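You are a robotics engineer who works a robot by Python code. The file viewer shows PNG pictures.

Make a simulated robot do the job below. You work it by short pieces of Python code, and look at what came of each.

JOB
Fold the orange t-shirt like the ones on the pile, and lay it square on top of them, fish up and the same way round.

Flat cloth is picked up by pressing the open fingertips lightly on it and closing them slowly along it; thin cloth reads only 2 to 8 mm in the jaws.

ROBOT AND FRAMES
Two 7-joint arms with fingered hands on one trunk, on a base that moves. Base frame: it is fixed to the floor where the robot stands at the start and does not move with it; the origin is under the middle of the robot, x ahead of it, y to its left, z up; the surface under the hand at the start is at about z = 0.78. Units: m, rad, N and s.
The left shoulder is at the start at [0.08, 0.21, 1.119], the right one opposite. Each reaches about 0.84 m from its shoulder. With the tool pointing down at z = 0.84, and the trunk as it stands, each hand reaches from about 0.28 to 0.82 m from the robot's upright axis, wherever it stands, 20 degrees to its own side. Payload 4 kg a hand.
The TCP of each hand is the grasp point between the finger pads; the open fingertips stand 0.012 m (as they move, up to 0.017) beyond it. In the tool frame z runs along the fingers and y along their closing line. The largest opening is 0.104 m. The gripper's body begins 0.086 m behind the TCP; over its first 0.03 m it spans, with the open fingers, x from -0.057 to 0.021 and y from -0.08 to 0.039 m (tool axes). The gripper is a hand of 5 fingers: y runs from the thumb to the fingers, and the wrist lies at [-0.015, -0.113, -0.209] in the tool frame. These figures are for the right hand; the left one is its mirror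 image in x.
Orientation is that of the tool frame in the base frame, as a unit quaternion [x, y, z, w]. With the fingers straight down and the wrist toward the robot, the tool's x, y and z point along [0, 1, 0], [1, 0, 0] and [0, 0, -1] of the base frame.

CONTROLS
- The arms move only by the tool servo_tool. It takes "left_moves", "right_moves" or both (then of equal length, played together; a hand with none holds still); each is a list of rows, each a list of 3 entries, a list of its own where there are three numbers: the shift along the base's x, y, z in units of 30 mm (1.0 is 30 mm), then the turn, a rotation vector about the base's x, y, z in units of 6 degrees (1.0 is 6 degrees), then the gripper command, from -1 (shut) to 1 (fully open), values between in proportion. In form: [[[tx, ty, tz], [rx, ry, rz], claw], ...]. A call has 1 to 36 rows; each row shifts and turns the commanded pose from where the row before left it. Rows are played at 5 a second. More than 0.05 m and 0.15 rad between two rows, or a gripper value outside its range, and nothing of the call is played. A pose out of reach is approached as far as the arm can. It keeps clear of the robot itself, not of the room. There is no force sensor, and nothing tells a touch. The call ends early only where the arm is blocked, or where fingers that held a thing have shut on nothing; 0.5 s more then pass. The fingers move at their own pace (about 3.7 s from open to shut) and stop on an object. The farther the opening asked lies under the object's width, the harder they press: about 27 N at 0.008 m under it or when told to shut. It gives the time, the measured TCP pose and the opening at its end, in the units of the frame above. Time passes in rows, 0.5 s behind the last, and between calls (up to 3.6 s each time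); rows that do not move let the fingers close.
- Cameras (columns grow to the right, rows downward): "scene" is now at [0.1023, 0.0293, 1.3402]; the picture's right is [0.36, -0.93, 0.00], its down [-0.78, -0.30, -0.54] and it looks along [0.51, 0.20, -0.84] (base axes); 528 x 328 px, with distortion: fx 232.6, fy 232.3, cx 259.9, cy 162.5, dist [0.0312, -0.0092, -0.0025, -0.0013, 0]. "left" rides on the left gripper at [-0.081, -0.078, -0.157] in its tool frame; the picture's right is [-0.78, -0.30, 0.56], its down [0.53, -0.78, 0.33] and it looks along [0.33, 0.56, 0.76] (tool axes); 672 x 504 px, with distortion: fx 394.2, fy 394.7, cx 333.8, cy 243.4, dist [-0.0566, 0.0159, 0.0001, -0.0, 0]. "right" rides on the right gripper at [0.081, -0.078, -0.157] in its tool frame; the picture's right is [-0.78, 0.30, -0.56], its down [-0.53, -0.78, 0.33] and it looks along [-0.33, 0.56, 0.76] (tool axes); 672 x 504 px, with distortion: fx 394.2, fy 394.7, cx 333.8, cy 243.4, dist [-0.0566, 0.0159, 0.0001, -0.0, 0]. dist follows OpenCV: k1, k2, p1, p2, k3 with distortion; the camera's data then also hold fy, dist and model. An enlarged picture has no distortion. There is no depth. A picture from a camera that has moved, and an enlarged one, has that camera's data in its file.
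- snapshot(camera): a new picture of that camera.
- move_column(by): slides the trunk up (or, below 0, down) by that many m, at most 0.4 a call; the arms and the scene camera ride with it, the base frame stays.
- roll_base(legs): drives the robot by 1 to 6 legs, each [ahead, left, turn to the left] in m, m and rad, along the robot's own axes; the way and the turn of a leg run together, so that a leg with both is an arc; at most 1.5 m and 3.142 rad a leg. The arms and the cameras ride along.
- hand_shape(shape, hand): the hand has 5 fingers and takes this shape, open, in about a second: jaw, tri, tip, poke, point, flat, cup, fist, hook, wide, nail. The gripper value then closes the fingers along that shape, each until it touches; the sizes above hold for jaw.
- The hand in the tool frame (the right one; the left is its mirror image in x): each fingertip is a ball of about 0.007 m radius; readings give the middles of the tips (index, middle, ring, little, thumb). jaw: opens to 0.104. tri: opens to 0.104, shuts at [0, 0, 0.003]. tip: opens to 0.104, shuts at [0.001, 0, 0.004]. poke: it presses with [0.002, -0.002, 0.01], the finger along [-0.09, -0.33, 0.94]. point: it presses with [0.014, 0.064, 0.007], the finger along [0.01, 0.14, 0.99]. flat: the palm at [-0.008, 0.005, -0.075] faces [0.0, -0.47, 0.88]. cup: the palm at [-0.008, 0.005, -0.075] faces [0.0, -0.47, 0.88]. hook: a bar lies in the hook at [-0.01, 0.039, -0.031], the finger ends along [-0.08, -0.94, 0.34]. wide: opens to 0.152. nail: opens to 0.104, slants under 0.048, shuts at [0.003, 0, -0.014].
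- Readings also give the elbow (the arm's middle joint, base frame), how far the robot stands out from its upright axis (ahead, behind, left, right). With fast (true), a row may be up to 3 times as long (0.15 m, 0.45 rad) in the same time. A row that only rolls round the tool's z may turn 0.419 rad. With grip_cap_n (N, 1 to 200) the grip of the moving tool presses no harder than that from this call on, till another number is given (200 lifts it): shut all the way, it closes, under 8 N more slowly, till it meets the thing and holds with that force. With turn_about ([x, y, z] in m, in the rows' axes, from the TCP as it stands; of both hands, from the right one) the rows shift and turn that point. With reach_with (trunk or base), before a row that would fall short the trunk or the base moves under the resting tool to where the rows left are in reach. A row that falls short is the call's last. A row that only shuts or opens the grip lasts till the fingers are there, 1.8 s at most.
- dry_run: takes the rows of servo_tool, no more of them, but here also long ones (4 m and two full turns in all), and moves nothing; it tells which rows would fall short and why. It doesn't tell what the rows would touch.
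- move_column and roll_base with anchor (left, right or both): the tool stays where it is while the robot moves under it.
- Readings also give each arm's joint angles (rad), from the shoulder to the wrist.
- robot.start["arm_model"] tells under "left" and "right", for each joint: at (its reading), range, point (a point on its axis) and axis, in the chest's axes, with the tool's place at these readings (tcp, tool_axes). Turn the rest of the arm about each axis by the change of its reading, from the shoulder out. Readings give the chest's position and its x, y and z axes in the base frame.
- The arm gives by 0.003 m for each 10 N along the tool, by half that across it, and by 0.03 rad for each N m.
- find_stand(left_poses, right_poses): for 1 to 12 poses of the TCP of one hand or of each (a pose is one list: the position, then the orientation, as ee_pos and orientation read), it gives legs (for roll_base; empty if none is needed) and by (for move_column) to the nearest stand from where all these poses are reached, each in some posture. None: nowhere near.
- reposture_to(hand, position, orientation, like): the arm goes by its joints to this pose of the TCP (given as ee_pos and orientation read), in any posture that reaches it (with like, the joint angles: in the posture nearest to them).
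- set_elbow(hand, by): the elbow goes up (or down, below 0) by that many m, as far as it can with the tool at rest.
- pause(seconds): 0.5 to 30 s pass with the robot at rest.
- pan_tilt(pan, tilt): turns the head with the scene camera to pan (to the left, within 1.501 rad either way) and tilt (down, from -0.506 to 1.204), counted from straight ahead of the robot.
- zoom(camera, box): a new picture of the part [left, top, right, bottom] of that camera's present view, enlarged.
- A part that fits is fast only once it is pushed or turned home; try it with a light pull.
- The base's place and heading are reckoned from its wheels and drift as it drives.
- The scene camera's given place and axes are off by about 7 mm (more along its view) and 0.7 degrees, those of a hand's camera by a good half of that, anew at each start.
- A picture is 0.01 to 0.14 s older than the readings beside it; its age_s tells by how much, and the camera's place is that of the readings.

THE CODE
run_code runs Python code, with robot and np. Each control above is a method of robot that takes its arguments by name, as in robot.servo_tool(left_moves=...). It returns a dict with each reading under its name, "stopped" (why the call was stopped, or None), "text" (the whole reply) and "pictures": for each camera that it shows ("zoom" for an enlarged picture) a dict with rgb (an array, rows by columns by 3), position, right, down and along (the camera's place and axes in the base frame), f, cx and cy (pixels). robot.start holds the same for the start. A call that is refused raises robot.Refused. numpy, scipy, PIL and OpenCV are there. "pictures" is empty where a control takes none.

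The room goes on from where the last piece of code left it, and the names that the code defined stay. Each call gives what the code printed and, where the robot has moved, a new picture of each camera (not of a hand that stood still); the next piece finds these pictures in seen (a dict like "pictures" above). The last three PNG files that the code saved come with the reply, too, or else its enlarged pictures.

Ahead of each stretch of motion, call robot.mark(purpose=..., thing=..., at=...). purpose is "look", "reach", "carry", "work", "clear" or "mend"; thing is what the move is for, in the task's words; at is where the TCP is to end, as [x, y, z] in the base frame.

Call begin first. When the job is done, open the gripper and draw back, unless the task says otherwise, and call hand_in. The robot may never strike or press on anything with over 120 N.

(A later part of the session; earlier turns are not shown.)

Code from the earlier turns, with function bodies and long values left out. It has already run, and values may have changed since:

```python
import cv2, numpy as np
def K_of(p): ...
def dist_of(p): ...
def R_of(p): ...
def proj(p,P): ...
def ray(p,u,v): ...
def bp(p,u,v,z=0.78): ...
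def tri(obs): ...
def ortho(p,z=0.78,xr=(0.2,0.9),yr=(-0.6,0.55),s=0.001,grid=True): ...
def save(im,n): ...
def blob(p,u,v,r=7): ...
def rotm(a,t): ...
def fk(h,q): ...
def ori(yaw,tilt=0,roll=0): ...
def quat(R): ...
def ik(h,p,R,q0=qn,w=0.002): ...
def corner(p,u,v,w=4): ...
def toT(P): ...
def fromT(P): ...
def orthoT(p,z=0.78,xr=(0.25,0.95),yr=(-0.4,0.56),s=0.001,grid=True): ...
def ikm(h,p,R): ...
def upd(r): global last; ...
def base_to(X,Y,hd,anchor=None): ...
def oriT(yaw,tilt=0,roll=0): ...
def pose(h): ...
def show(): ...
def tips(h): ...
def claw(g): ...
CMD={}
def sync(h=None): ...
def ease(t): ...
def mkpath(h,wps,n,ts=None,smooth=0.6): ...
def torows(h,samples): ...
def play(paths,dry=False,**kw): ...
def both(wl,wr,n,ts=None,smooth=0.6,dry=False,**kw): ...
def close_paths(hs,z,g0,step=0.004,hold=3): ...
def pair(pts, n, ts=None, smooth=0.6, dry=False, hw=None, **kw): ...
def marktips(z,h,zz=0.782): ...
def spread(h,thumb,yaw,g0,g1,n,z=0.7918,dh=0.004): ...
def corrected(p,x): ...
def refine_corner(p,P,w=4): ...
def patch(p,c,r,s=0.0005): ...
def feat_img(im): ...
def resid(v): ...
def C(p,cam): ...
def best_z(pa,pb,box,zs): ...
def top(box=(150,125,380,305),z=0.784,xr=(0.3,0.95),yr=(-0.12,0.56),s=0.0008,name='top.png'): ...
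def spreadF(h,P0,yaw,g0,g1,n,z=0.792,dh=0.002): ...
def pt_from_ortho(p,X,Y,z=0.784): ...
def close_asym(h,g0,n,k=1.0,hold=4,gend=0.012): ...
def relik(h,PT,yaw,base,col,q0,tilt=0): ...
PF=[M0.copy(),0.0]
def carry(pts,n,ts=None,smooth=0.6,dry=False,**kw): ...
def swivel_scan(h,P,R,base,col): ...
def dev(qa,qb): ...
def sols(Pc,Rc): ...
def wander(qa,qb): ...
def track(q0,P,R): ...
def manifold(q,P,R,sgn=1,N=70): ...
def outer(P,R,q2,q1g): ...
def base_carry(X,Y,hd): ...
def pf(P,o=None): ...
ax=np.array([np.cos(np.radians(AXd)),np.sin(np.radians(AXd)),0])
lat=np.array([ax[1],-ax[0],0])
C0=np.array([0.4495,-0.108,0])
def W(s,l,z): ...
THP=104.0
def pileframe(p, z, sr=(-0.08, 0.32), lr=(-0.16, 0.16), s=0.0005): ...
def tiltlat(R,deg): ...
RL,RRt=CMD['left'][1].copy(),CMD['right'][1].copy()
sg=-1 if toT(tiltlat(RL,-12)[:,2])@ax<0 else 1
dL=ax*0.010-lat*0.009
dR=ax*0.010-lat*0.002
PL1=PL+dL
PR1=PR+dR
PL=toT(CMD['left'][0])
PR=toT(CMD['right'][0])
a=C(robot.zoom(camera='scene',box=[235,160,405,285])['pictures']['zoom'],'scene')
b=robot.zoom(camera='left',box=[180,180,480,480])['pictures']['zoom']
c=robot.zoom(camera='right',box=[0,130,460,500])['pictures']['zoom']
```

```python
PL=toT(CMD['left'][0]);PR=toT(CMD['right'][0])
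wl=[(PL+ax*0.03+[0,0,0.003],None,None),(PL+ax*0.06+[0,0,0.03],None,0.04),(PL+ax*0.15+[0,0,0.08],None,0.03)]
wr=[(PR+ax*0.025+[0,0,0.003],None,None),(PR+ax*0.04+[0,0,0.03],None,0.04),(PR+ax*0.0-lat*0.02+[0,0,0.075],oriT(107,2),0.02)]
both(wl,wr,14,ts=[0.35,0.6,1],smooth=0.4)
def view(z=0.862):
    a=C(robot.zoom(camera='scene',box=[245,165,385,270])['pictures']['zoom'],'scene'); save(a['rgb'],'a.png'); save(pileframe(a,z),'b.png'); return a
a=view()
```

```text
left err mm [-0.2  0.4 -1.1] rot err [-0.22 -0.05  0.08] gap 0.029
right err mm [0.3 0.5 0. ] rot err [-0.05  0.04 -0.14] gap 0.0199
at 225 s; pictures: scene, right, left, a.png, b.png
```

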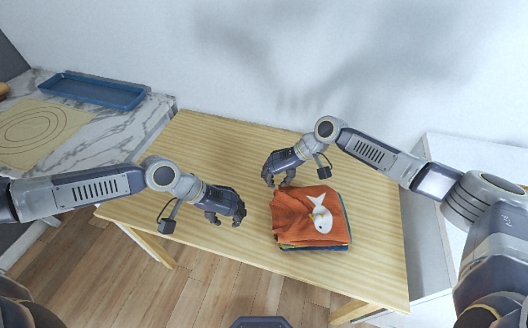

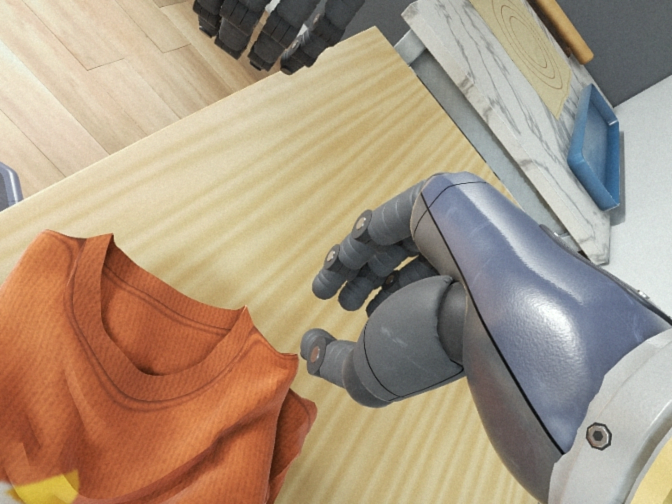

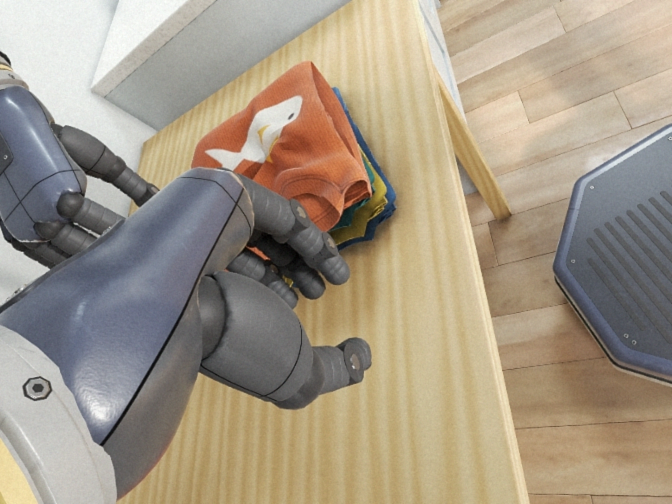

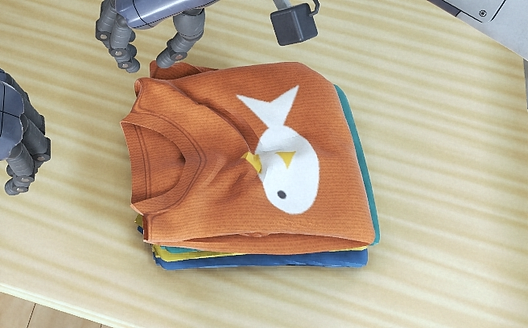

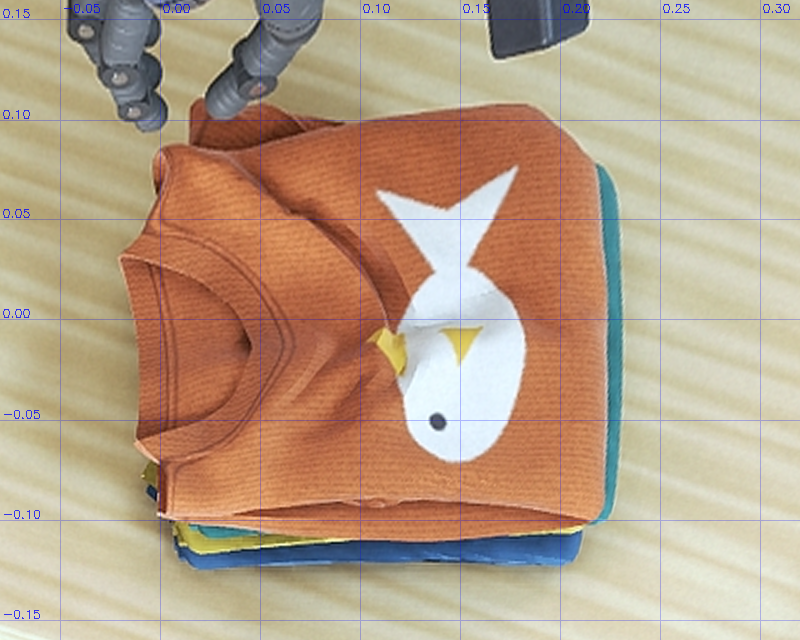

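```python
S18=dict(seen)
b=C(robot.zoom(camera='left',box=[170,45,430,260])['pictures']['zoom'],'left')
c=C(robot.zoom(camera='right',box=[0,220,380,504])['pictures']['zoom'],'right')
save(b['rgb'],'l.png'); save(c['rgb'],'r.png'); save(np.hstack([pileframe(b,0.862,s=0.0007),pileframe(c,0.862,s=0.0007)]),'o.png')
```

```text
at 225 s; pictures: l.png, r.png, o.png
```

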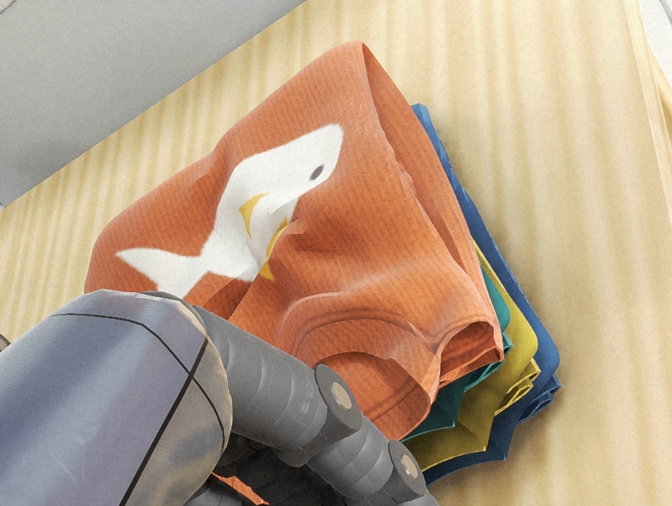

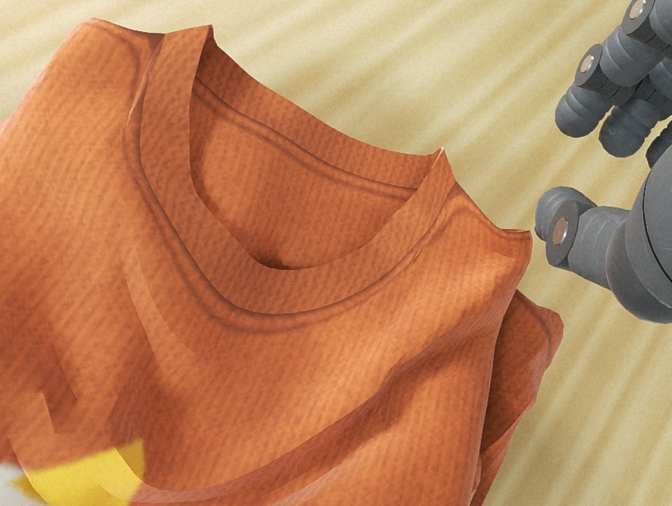

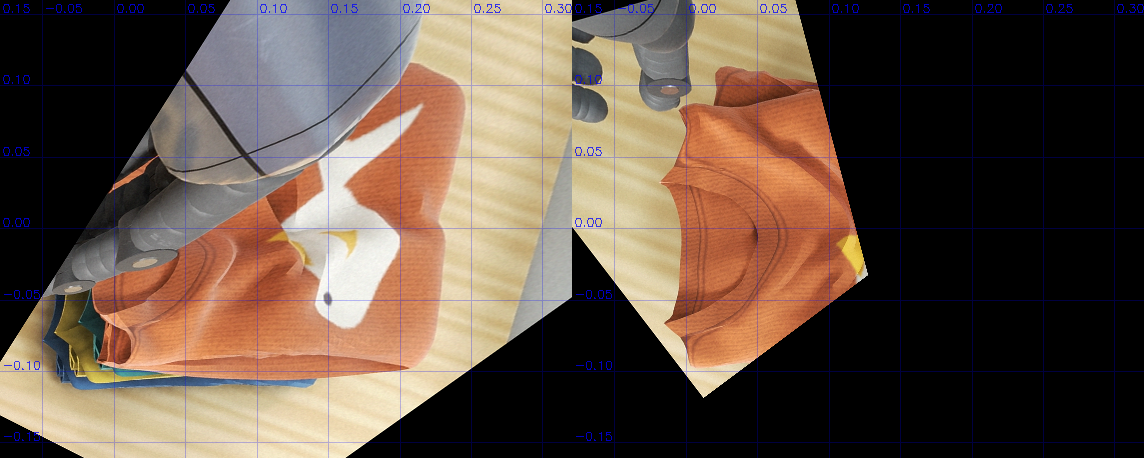

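```python
def sl(X): d=toT(X)-C0; return np.round([-(d@ax),d@lat,toT(X)[2]],3)
pts={'eye':[(a,282,195),(b,317,172)],'tail far-fold':[(a,299,86),(b,116,254)],'fin tip':[(a,241,157),(b,256,283),(c,11,490)],
'small fin':[(a,294,152),(b,240,209)],'near fold corner':[(a,368,244),(b,363,44)],'collar near':[(a,131,204),(c,211,25),(b,431,392)],'collar far':[(a,121,122),(c,443,148)],
'shoulder far':[(a,137,80),(c,531,232)],'hem far':[(a,152,63),(c,562,318)],'hem near':[(a,145,241),(b,502,361)],'neck':[(a,184,160),(c,283,268)],'wrinkle':[(a,215,113),(c,385,388)],'fish nose':[(a,293,214),(b,338,124)],'tail root':[(a,282,126),(b,203,255)]}
for n,o in pts.items():
    X,e=tri(o); print(n,sl(X),np.round(e,4))
```

```text
eye [ 0.137 -0.054  0.87 ] [0.0011 0.0011]
tail far-fold [0.171 0.061 0.888] [0.0013 0.0013]
fin tip [ 0.108 -0.017  0.873] [0.0071 0.0146 0.0203]
small fin [ 0.158 -0.007  0.868] [0.0011 0.0011]
near fold corner [ 0.216 -0.097  0.854] [0.0013 0.0013]
collar near [-0.012 -0.065  0.87 ] [0.0004 0.0003 0.0002]
collar far [-0.019  0.033  0.859] [0.0006 0.0006]
shoulder far [-0.001  0.079  0.872] [0.0009 0.0009]
hem far [0.019 0.116 0.851] [0.0015 0.0015]
hem near [ 0.002 -0.089  0.842] [0.0015 0.0015]
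neck [0.046 0.002 0.836] [0.003 0.003]
wrinkle [0.076 0.041 0.875] [0.0076 0.0076]
fish nose [ 0.142 -0.076  0.878] [0.0016 0.0016]
tail root [0.151 0.023 0.867] [0.0005 0.0005]
at 225 s; pictures: none, as the robot has not moved
```

```python
def sweep(pa,pb,zs=np.arange(0.835,0.905,0.001),sr=(-0.04,0.26),lr=(-0.13,0.14),s=0.001,win=7):
    S,Lt=np.meshgrid(np.arange(sr[0],sr[1],s),np.arange(lr[1],lr[0],-s))
    def prep(p):
        g=np.log(p['rgb'].astype(np.float32).sum(2)+10); return cv2.GaussianBlur(g,(0,0),1.0)
    ga,gb=prep(pa),prep(pb); sc=[]
    for z in zs:
        P=fromT(C0[None]-S.reshape(-1,1)*ax+Lt.reshape(-1,1)*lat+[0,0,z]); I=[]
        for p_,g in ((pa,ga),(pb,gb)):
            uv=proj(p_,P).reshape(S.shape+(2,)).astype(np.float32); im=cv2.remap(g,uv[...,0],uv[...,1],cv2.INTER_LINEAR)
            I.append(im-cv2.GaussianBlur(im,(0,0),4))
        B=lambda x:cv2.GaussianBlur(x,(0,0),win)
        sc.append(B(I[0]*I[1])/np.sqrt(B(I[0]**2)*B(I[1]**2)+1e-9))
    sc=np.array(sc); return zs[sc.argmax(0)],sc.max(0),S,Lt
def hprint(H,Q,S,Lt,thr=0.45):
    print('lat\\s '+' '.join('%5.2f'%v for v in S[0,30:270:20]))
    for i in range(30,250,20): print('%5.2f '%Lt[i,0]+' '.join(('%5.0f'%((H[i,j]-0.835)*1000)) if Q[i,j]>thr else '    .' for j in range(30,270,20)))
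a2=C(robot.zoom(camera='scene',box=[262,178,362,256])['pictures']['zoom'],'scene')
hprint(*sweep(a2,b)); hprint(*sweep(a2,c))
```

```text
lat\s -0.01  0.01  0.03  0.05  0.07  0.09  0.11  0.13  0.15  0.17  0.19  0.21
 0.11     .     .     .     .     .     .     .     .     .     .     .     .
 0.09     .     .     .     .     .     .     .     .     .     .    50     .
 0.07     .     .     .     .     .     .     .     .     .    53    52    57
 0.05     .     .     .    48     .     .     .     .    46    52     .     .
 0.03     .     .     .     .     .    36     .     .    34     .     .     .
 0.01     .     .     .     .     .     .    28    28    31    33     .     .
-0.01     .     .     .     .     .    27     .     .    38    39    40     .
-0.03    42     .    26     .    32    33     .     .    39    34    37     .
-0.05     .    30    25    35    33    32     .    37    35    32    32     .
-0.07     .     .     .     .    11    17    42    43    35    33     .     .
-0.09     .    36     .    16    17    19     0    15     1    41    31     .
lat\s -0.01  0.01  0.03  0.05  0.07  0.09  0.11  0.13  0.15  0.17  0.19  0.21
 0.11     .     .     .     9     .     .     .     .     .     .     .     .
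 0.09     .     .    23    22    23     .     .     .     .     .     .     .
 0.07     .     .    30    28    29     .     .     .     .     .     .     .
 0.05    26    23    22    32    30     .     .     .     .     .     .     .
 0.03    18    18    12    12    31     .     .     .     .     .     .     .
 0.01    10     9     8     9    11     .     8     .     .     .     .     .
-0.01    11    12    11    11    14    26     .     .     .     .     .     .
-0.03     .    17    22    19    37     .     .     .     .     .     .     .
-0.05     .     .    27    35     .     .     .     .     .     .     .     .
-0.07     .     .    32     .     .     .     .     .     .     .     .     .
-0.09     .     .     .     .     .     .     .     .     .     .     .     .
at 225 s; pictures: 248_zoom.png
```

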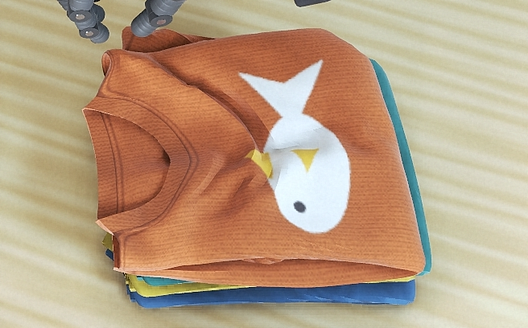

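```python
robot.mark(purpose='work',thing='orange t-shirt, square the far edge',at=fromT(W(0.048,0.10,0.853)).tolist())
Rq=oriT(106.5,0)
play({'right':mkpath('right',[(W(0.04,0.135,0.915),Rq,0.042),(W(0.048,0.145,0.856),Rq,0.042),(W(0.048,0.128,0.852),Rq,0.042),(W(0.048,0.098,0.852),Rq,0.042)],16,ts=[0.3,0.56,0.72,1],smooth=0.4)})
a=view()
```

```text
right err mm [0.1 1.6 0.4] rot err [0.2  0.16 0.24] gap 0.0423
at 229 s; pictures: scene, right, a.png, b.png
```

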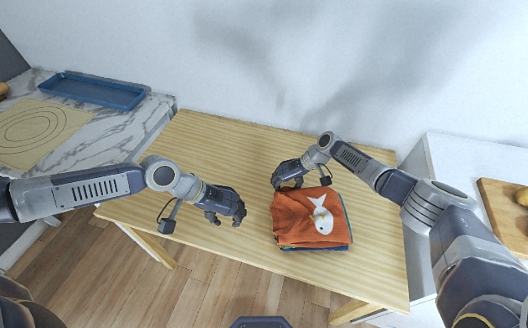

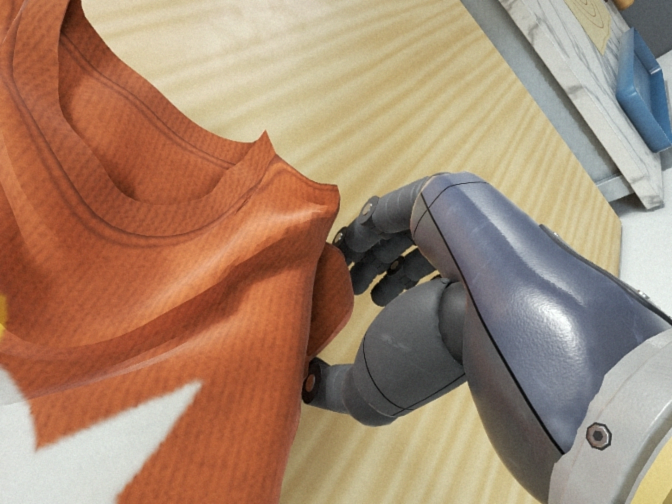

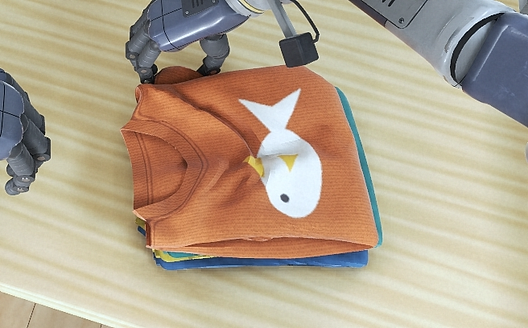

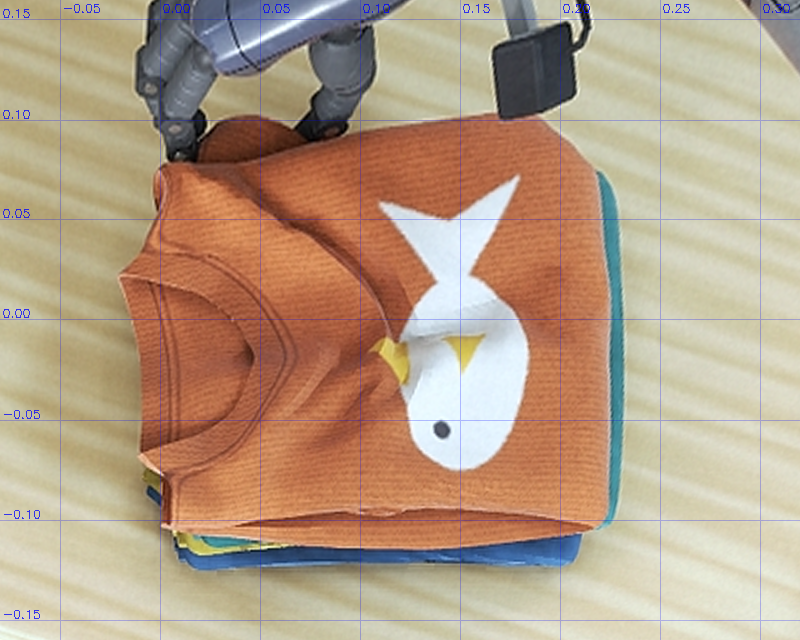

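```python
robot.mark(purpose='work',thing='orange t-shirt, pat the fold flat',at=fromT(W(0.178,0.052,0.862)).tolist())
play({'right':mkpath('right',[(W(0.05,0.125,0.858),Rq,None),(W(0.08,0.12,0.915),Rq,None),(W(0.172,0.056,0.918),Rq,None),(W(0.178,0.052,0.862),Rq,None)],18,ts=[0.15,0.38,0.68,1],smooth=0.4)})
print(np.round([sl(fromT(t)) for t in tips('right')],3))
a=view()
lp=robot.zoom(camera='left',box=[170,45,430,260])['pictures']['zoom']; save(lp['rgb'],'l.png')
```

```text
right err mm [-0.4  0.7  2.2] rot err [0.   0.   0.13] gap 0.0406
[[0.148 0.045 0.86 ]
 [0.151 0.062 0.86 ]
 [0.149 0.08  0.865]
 [0.147 0.094 0.876]
 [0.206 0.052 0.862]]
at 233 s; pictures: scene, right, a.png, b.png, l.png
```

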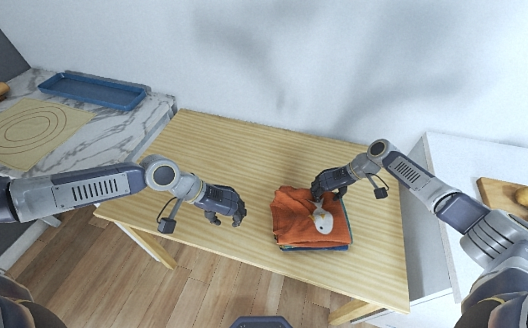

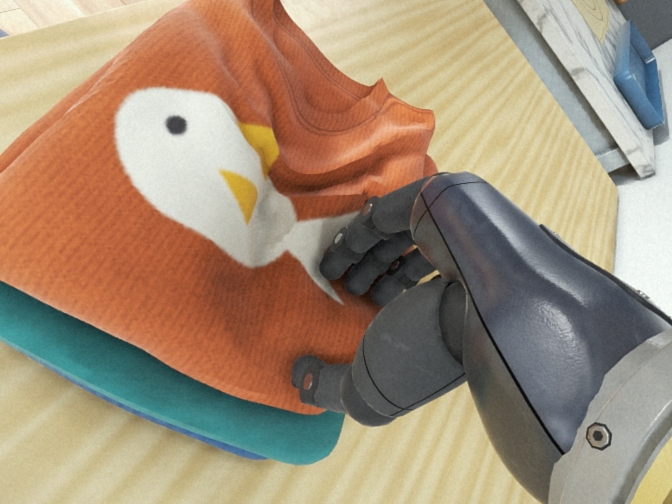

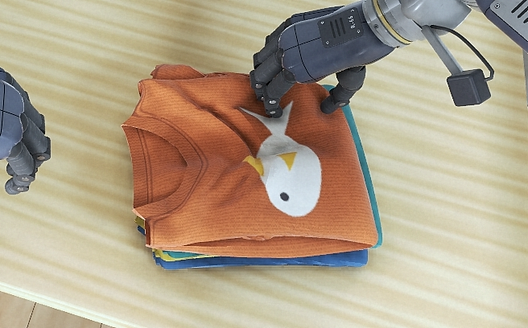

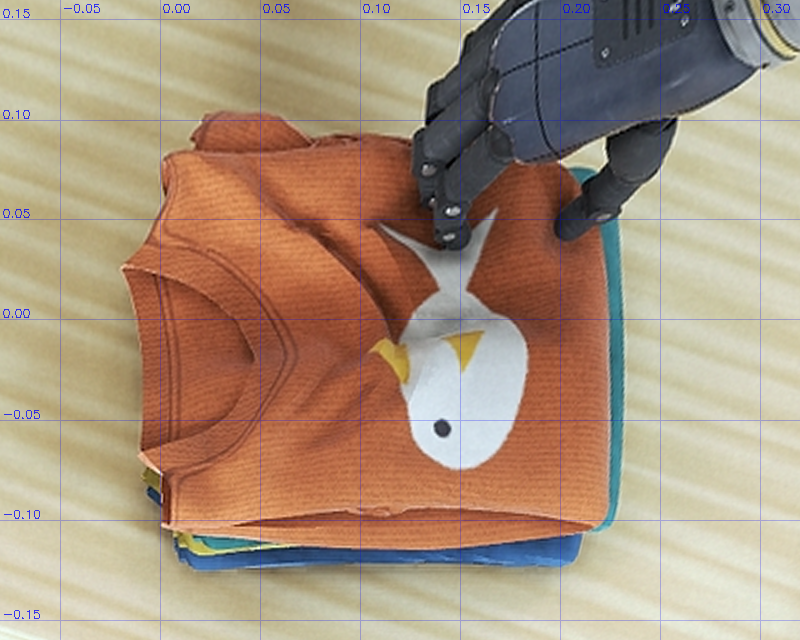

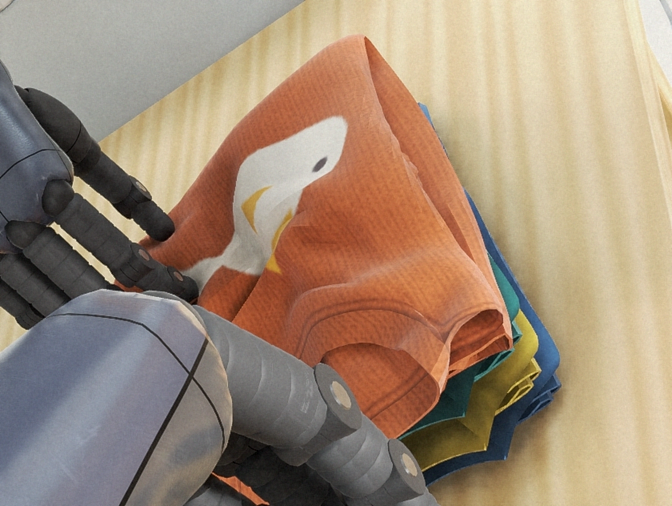

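```python
robot.mark(purpose='work',thing='orange t-shirt, draw it square on the pile',at=fromT(W(0.195,-0.01,0.859)).tolist())
play({'right':mkpath('right',[(W(0.178,0.048,0.905),Rq,0.034),(W(0.179,-0.012,0.905),Rq,0.03),(W(0.18,-0.016,0.858),Rq,0.03)],13,ts=[0.3,0.62,1],smooth=0.4)})
print(np.round([sl(fromT(t)) for t in tips('right')],3))
a=view()
```

```text
right err mm [-0.8  1.4  3.6] rot err [0.09 0.13 0.13] gap 0.0297
[[ 0.158 -0.023  0.859]
 [ 0.157 -0.006  0.857]
 [ 0.155  0.011  0.862]
 [ 0.154  0.026  0.873]
 [ 0.202 -0.017  0.859]]
at 236 s; pictures: scene, right, a.png, b.png
```

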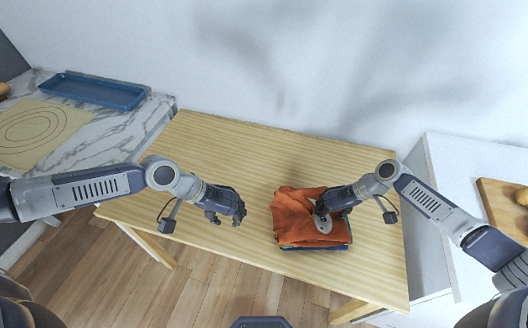

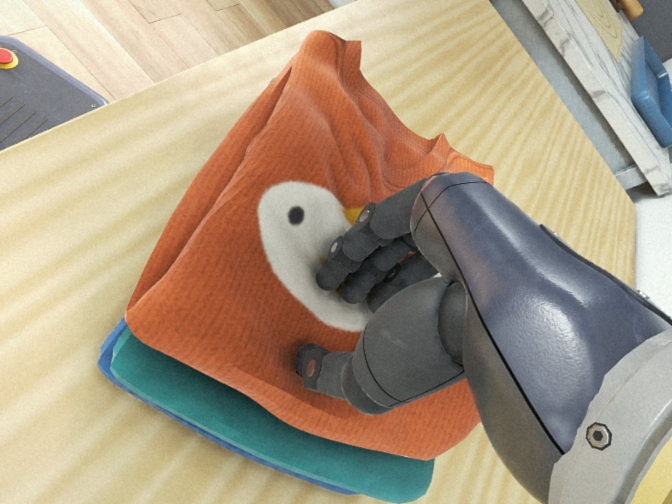

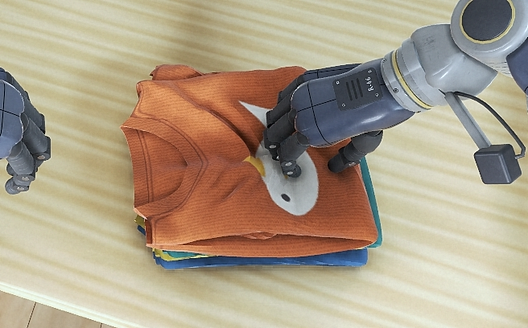

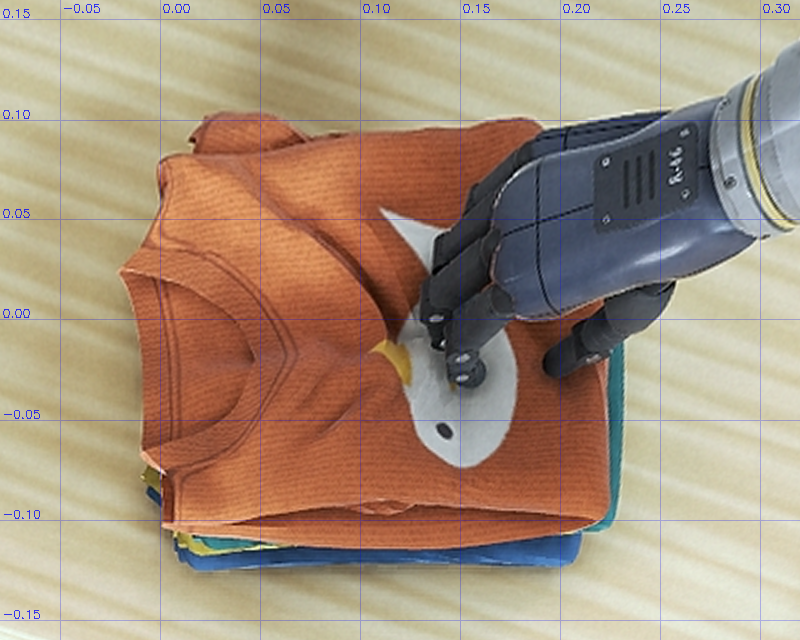

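```python
show()
print(pose('right'))
view()
```

```text
left T [0.3332 0.0042 0.9632] yawT -72.9 toolz [ 0.003 -0.004 -1.   ] gap 0.029 q [0.899, 1.381, -1.979, 1.785, 1.805, -0.73, -0.895] elbow [0.1  0.31 1.27]
right T [ 0.4845 -0.2838  0.8616] yawT 106.6 toolz [-0.002  0.002 -1.   ] gap 0.0297 q [1.066, 0.96, -1.695, 1.22, 1.698, -1.168, -1.534] elbow [ 0.3  -0.56  1.15]
baseT [-0.004  -0.1936] hd 16.73 chest z 1.3187 t 236.1
(array([ 0.4504, -0.3352,  0.8616]), array([[-0.98379991, -0.17925685, -0.00217174],
       [-0.17926085,  0.98379991,  0.00181179],
       [ 0.00181179,  0.00217174, -0.999996  ]]))
at 236 s; pictures: a.png, b.png
```

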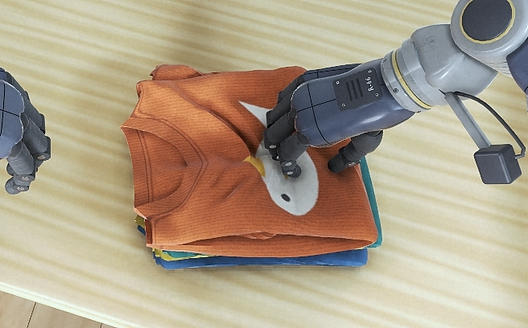

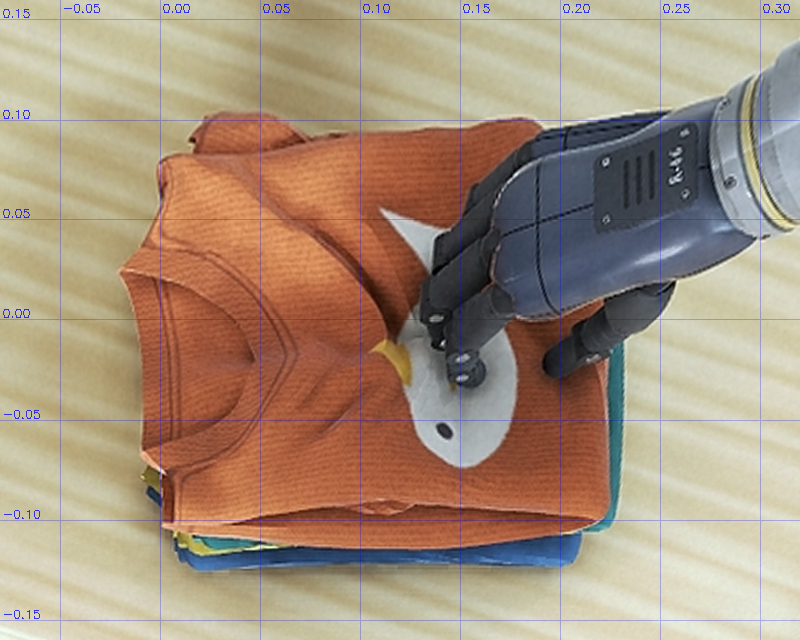

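```python
print(CMD)
print(W(0.18,-0.016,0.858), W(0.194,-0.012,0.861))
```

```text
{'left': [array([ 0.33228582, -0.03276226,  0.964     ]), array([[ 9.82612797e-01,  1.85666615e-01, -1.33944850e-19],
       [ 1.85666615e-01, -9.82612797e-01,  1.43030977e-18],
       [ 1.33944850e-19, -1.43030977e-18, -1.00000000e+00]]), -0.423076923076923], 'right': [array([ 0.45106227, -0.33666192,  0.858     ]), array([[-0.98419561, -0.17708474,  0.        ],
       [-0.17708474,  0.98419561,  0.        ],
       [-0.        ,  0.        , -1.        ]]), -0.423076923076923]}
[ 0.48528165 -0.2851318   0.858     ] [ 0.49309314 -0.29741921  0.861     ]
at 236 s; pictures: none, as the robot has not moved
```

```python
robot.mark(purpose='work',thing='orange t-shirt: draw it square on the pile',at=list(map(float,fromT(W(0.194,-0.012,0.8605)))))
p=mkpath('right',[(W(0.18,-0.016,0.8603),None,None),(W(0.194,-0.012,0.8603),None,None)],7,ts=[0.25,1.0],smooth=0.4)
r=play({'right':p})
show(); view()
```

```text
right err mm [-1.1  1.9  2. ] rot err [0.09 0.13 0.24] gap 0.0297
left T [0.3335 0.0042 0.9631] yawT -72.9 toolz [ 0.001 -0.004 -1.   ] gap 0.029 q [0.899, 1.379, -1.981, 1.785, 1.803, -0.728, -0.895] elbow [0.1  0.31 1.27]
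right T [ 0.492  -0.2955  0.8623] yawT 106.7 toolz [-0.002  0.002 -1.   ] gap 0.0297 q [1.07, 0.976, -1.691, 1.185, 1.726, -1.183, -1.576] elbow [ 0.3  -0.56  1.15]
baseT [-0.004  -0.1936] hd 16.73 chest z 1.3195 t 237.9
at 238 s; pictures: scene, right, a.png, b.png
```

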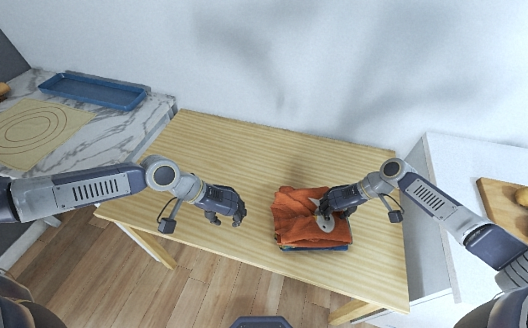

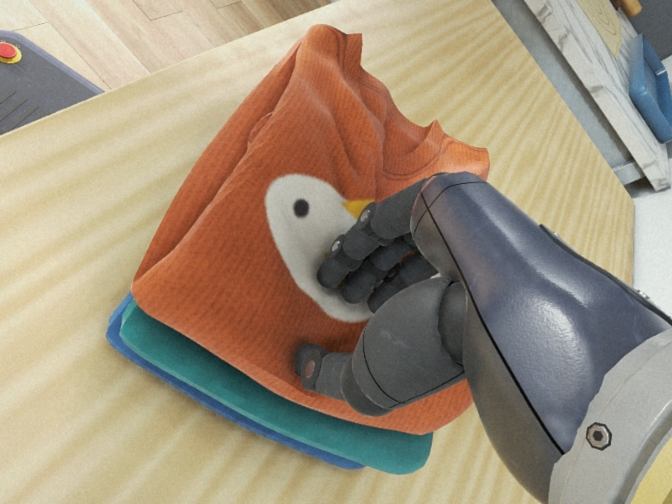

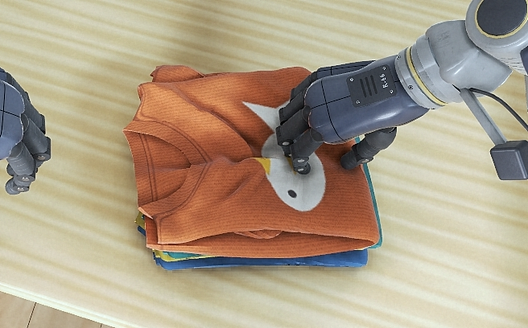

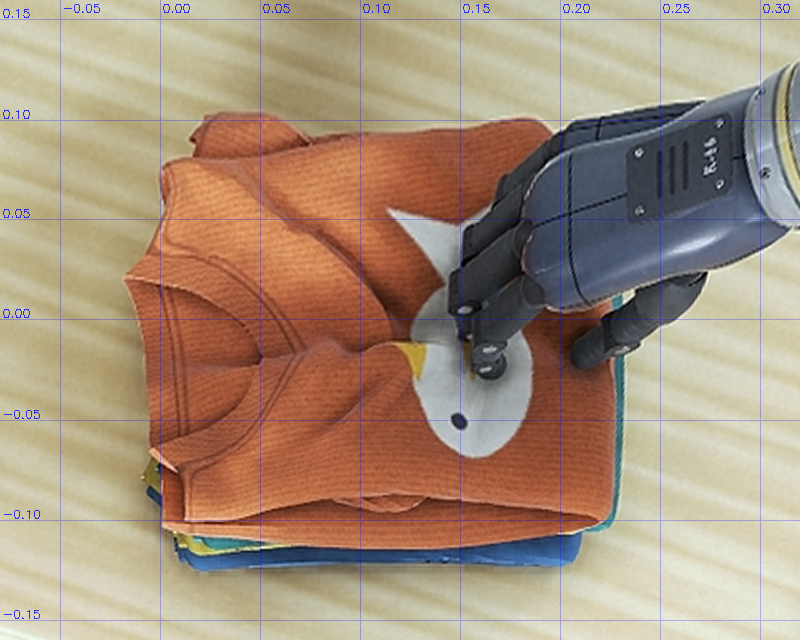

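```python
tgt=W(0.27,-0.02,0.96)
robot.mark(purpose='clear',thing='orange t-shirt',at=list(map(float,fromT(tgt))))
p=mkpath('right',[(W(0.195,-0.012,0.895),None,0.035),(tgt,None,0.06)],8,smooth=0.5)
print(play({'right':p},dry=True))
r=play({'right':p})
show(); view()
```

```text
max step 0.022 rot 0.000
every row is in reach
right fingertips at the last pose, as now bent (base frame): [[0.453, -0.405, 0.956], [0.47, -0.402, 0.956], [0.486, -0.398, 0.96], [0.501, -0.394, 0.972], [0.467, -0.448, 0.957]]
None
right err mm [ 0.1 -0.   0.1] rot err [0.   0.   0.13] gap 0.0592
left T [0.3339 0.0035 0.9631] yawT -72.9 toolz [ 0.001 -0.004 -1.   ] gap 0.029 q [0.901, 1.381, -1.979, 1.787, 1.805, -0.73, -0.894] elbow [0.1  0.31 1.27]
right T [ 0.5071 -0.3726  0.9601] yawT 106.6 toolz [ 0.  0. -1.] gap 0.0592 q [1.222, 1.173, -1.595, 1.286, 1.845, -1.407, -1.574] elbow [ 0.28 -0.61  1.2 ]
baseT [-0.004  -0.1936] hd 16.73 chest z 1.3184 t 240.5
at 240 s; pictures: scene, right, a.png, b.png
```

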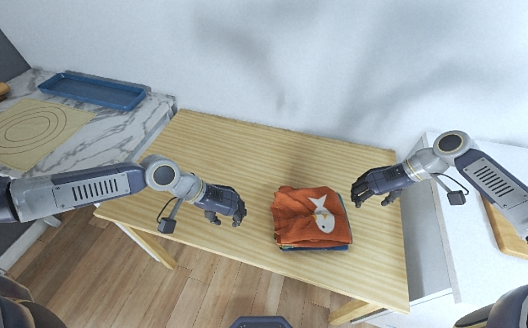

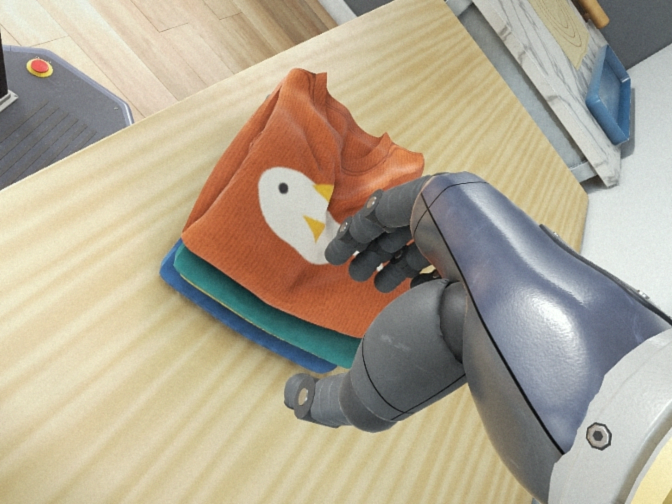

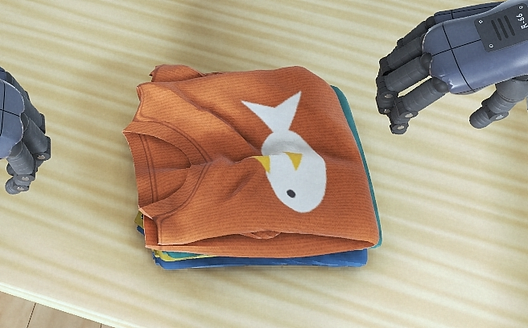

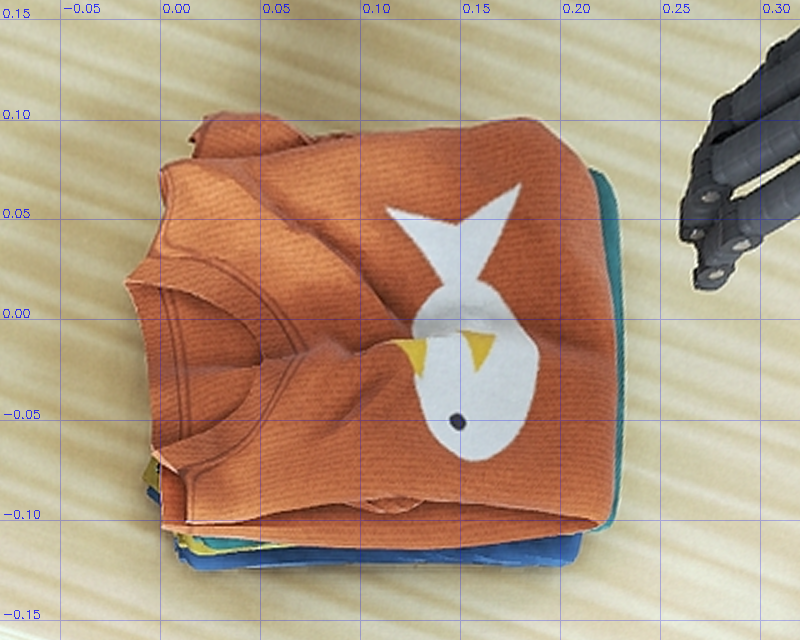

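```python
from PIL import Image
pl=robot.snapshot(camera='left')['pictures']['left']
pr=robot.zoom(camera='right',box=[130,40,490,400])['pictures']['zoom']
Image.fromarray(pl['rgb']).save('l.png')
Image.fromarray(pr['rgb']).save('r.png')
```

```text
at 240 s; pictures: l.png, r.png
```

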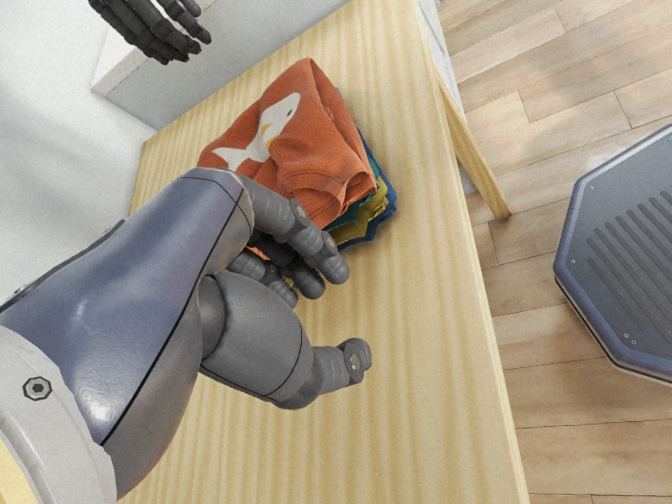

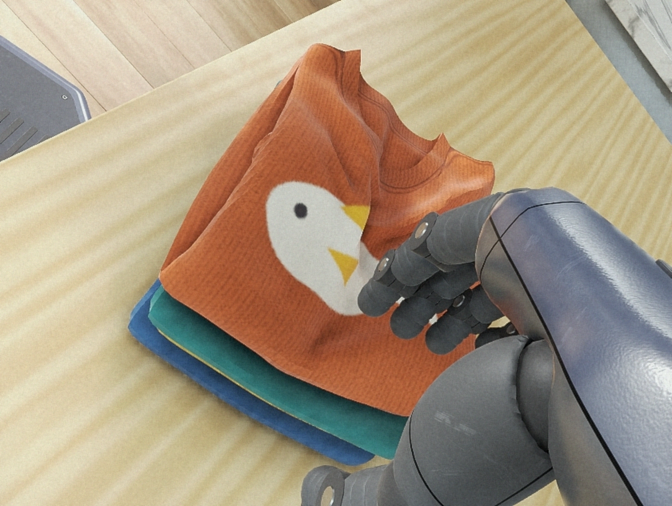

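```python
a=C(robot.zoom(camera='scene',box=[245,165,385,270])['pictures']['zoom'],'scene')
prc=C(pr,'right')
plz=C(robot.zoom(camera='left',box=[170,40,430,270])['pictures']['zoom'],'left')
H,Q,S,Lt=sweep(a,prc); hprint(H,Q,S,Lt)
H2,Q2,S,Lt=sweep(a,plz); hprint(H2,Q2,S,Lt)
save(plz['rgb'],'l.png'); save(a['rgb'],'a.png')
```

```text
lat\s -0.01  0.01  0.03  0.05  0.07  0.09  0.11  0.13  0.15  0.17  0.19  0.21
 0.11     .     9    10     .     .     .     .     .    56    62     .     .
 0.09    57    59     .     .     .     .     .     .     .     .     .     .
 0.07     4     .     .     .     .     .     .     .     .     .     .    55
 0.05    32     .    40    41    40     .     .    35     .     .     .    15
 0.03    10    14     .    41    37    36     .     .     .     .     .    14
 0.01     7    12    12    12    12    32    19    15    44     .    15    15
-0.01     .    61    11    25    26     .    34    17    28     .     .    14
-0.03     .     .     .    27     .     .    36    35    29    28    27     .
-0.05    19     .    27    26     .    34    37    37    31    29    27     .
-0.07     .     .    30    34    33    36     .    37    35    33    30     .
-0.09    22     .    15    16    25    27    34    36    25    22    19    20
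lat\s -0.01  0.01  0.03  0.05  0.07  0.09  0.11  0.13  0.15  0.17  0.19  0.21
 0.11     .     .     .     .     .     .     .     .     .     .    61    49
 0.09     .     .     .     .     .     .     .     .     .     .    41    40
 0.07     .     .     .     .     .     .     .     .     .    70     .     .
 0.05     .     .     .    51     .     .     .     .    37    44    44     .
 0.03     .     .     .     .    43    41     .    37     .     .     .     .
 0.01     .     .     .     .     .     .    30    18    20    20    21     .
-0.01     .     .     .     .     .    27    23     .    32     .    29    28
-0.03     .     .     .     .     6     .     .    38    32    30    30     .
-0.05     .     .    25     .     .    32    40    40    34    30    29     .
-0.07     .    36     .    29     .     .     .    41     .    33    31     .
-0.09    20     .     .    17    18    19     .     .     .    43     .     .
at 240 s; pictures: l.png, a.png
```

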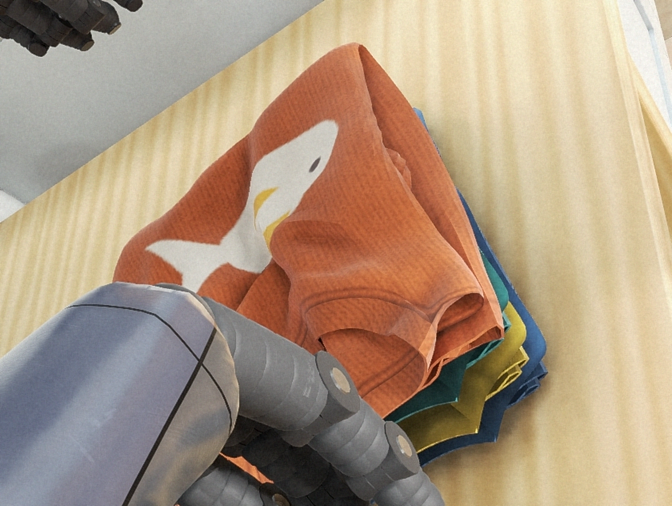

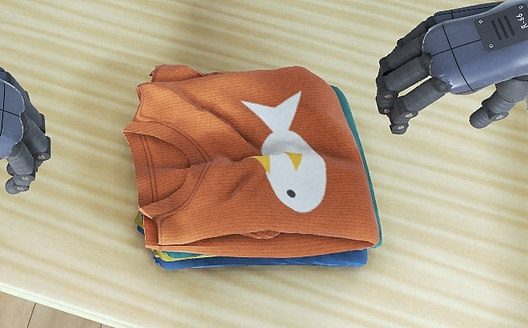

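```python
wl=[(np.array([0.30,0.08,1.02]),None,0.104)]
wr=[(np.array([0.46,-0.40,1.03]),None,0.104)]
print(both(wl,wr,9,None,0.6,True))
```

```text
max step 0.014 rot 0.000
every row is in reach
left fingertips at the last pose, as now bent (base frame): [[0.306, 0.024, 1.015], [0.323, 0.027, 1.015], [0.34, 0.029, 1.019], [0.355, 0.03, 1.031], [0.304, 0.069, 1.016]]
right fingertips at the last pose, as now bent (base frame): [[0.401, -0.412, 1.026], [0.418, -0.409, 1.026], [0.433, -0.406, 1.03], [0.449, -0.401, 1.042], [0.42, -0.485, 1.027]]
None
at 240 s; pictures: scene
```

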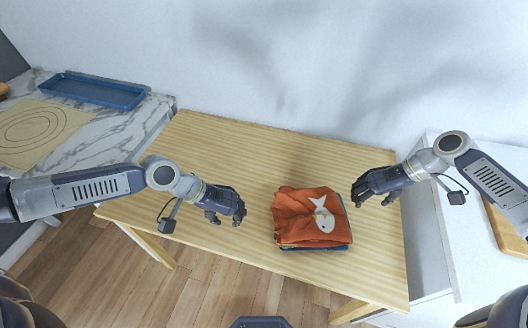

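```python
robot.mark(purpose='clear',thing='orange t-shirt on the pile',at=list(map(float,fromT(wr[0][0]))))
both(wl,wr,9,None,0.6,False)
show(); view()
```

```text
left err mm [ 0.4  0.2 -0.8] rot err [-0.34 -0.07  0.08] gap 0.0966
right err mm [-0.1  0.8  0.5] rot err [-0.11 -0.02  0.13] gap 0.0963
left T [0.3004 0.0802 1.0192] yawT -72.9 toolz [ 0.001 -0.006 -1.   ] gap 0.0966 q [1.189, 1.484, -1.855, 1.862, 1.995, -0.953, -1.115] elbow [0.02 0.33 1.3 ]
right T [ 0.4599 -0.3992  1.0305] yawT 106.6 toolz [ 0.    -0.002 -1.   ] gap 0.0963 q [1.421, 1.274, -1.546, 1.545, 1.911, -1.51, -1.466] elbow [ 0.24 -0.64  1.23]
baseT [-0.004  -0.1936] hd 16.73 chest z 1.3187 t 242.7
at 243 s; pictures: scene, right, left, a.png, b.png
```

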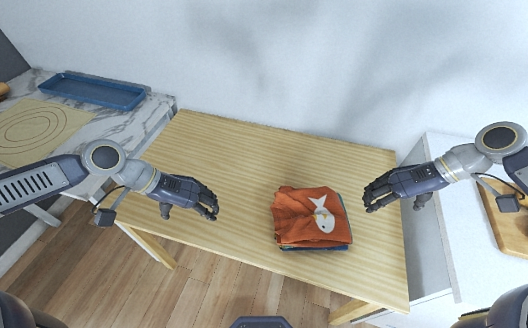

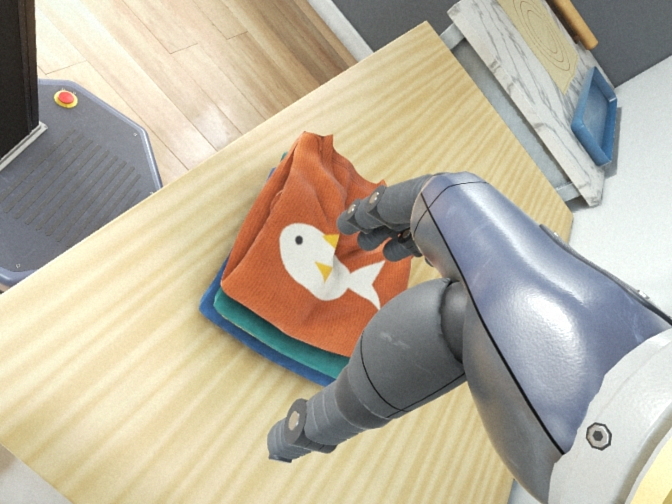

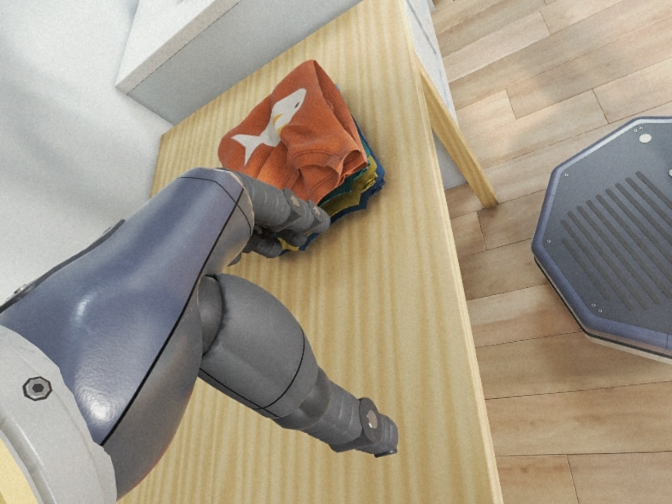

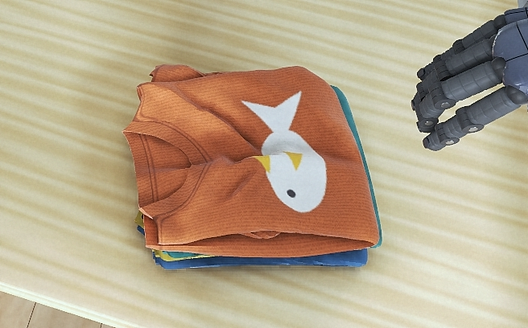

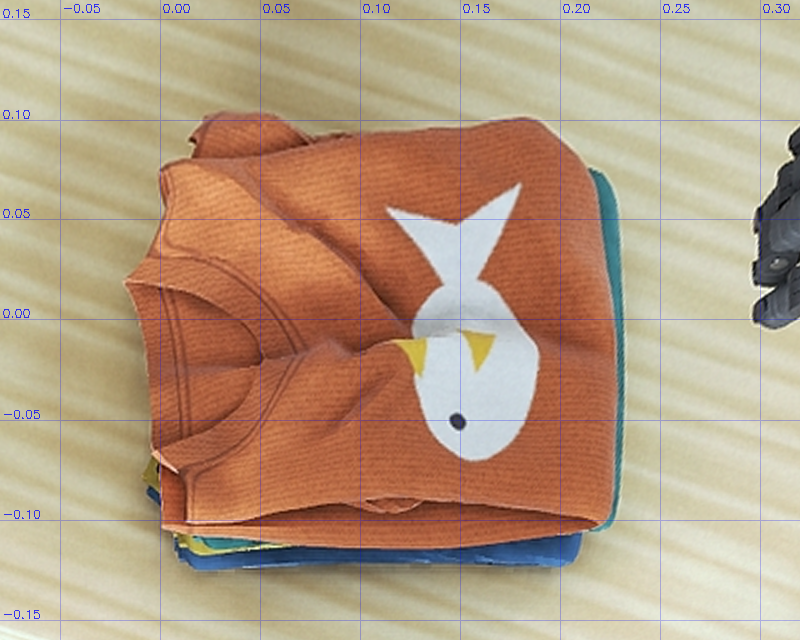

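Request:
hand_in()

```text
Handed in.
```

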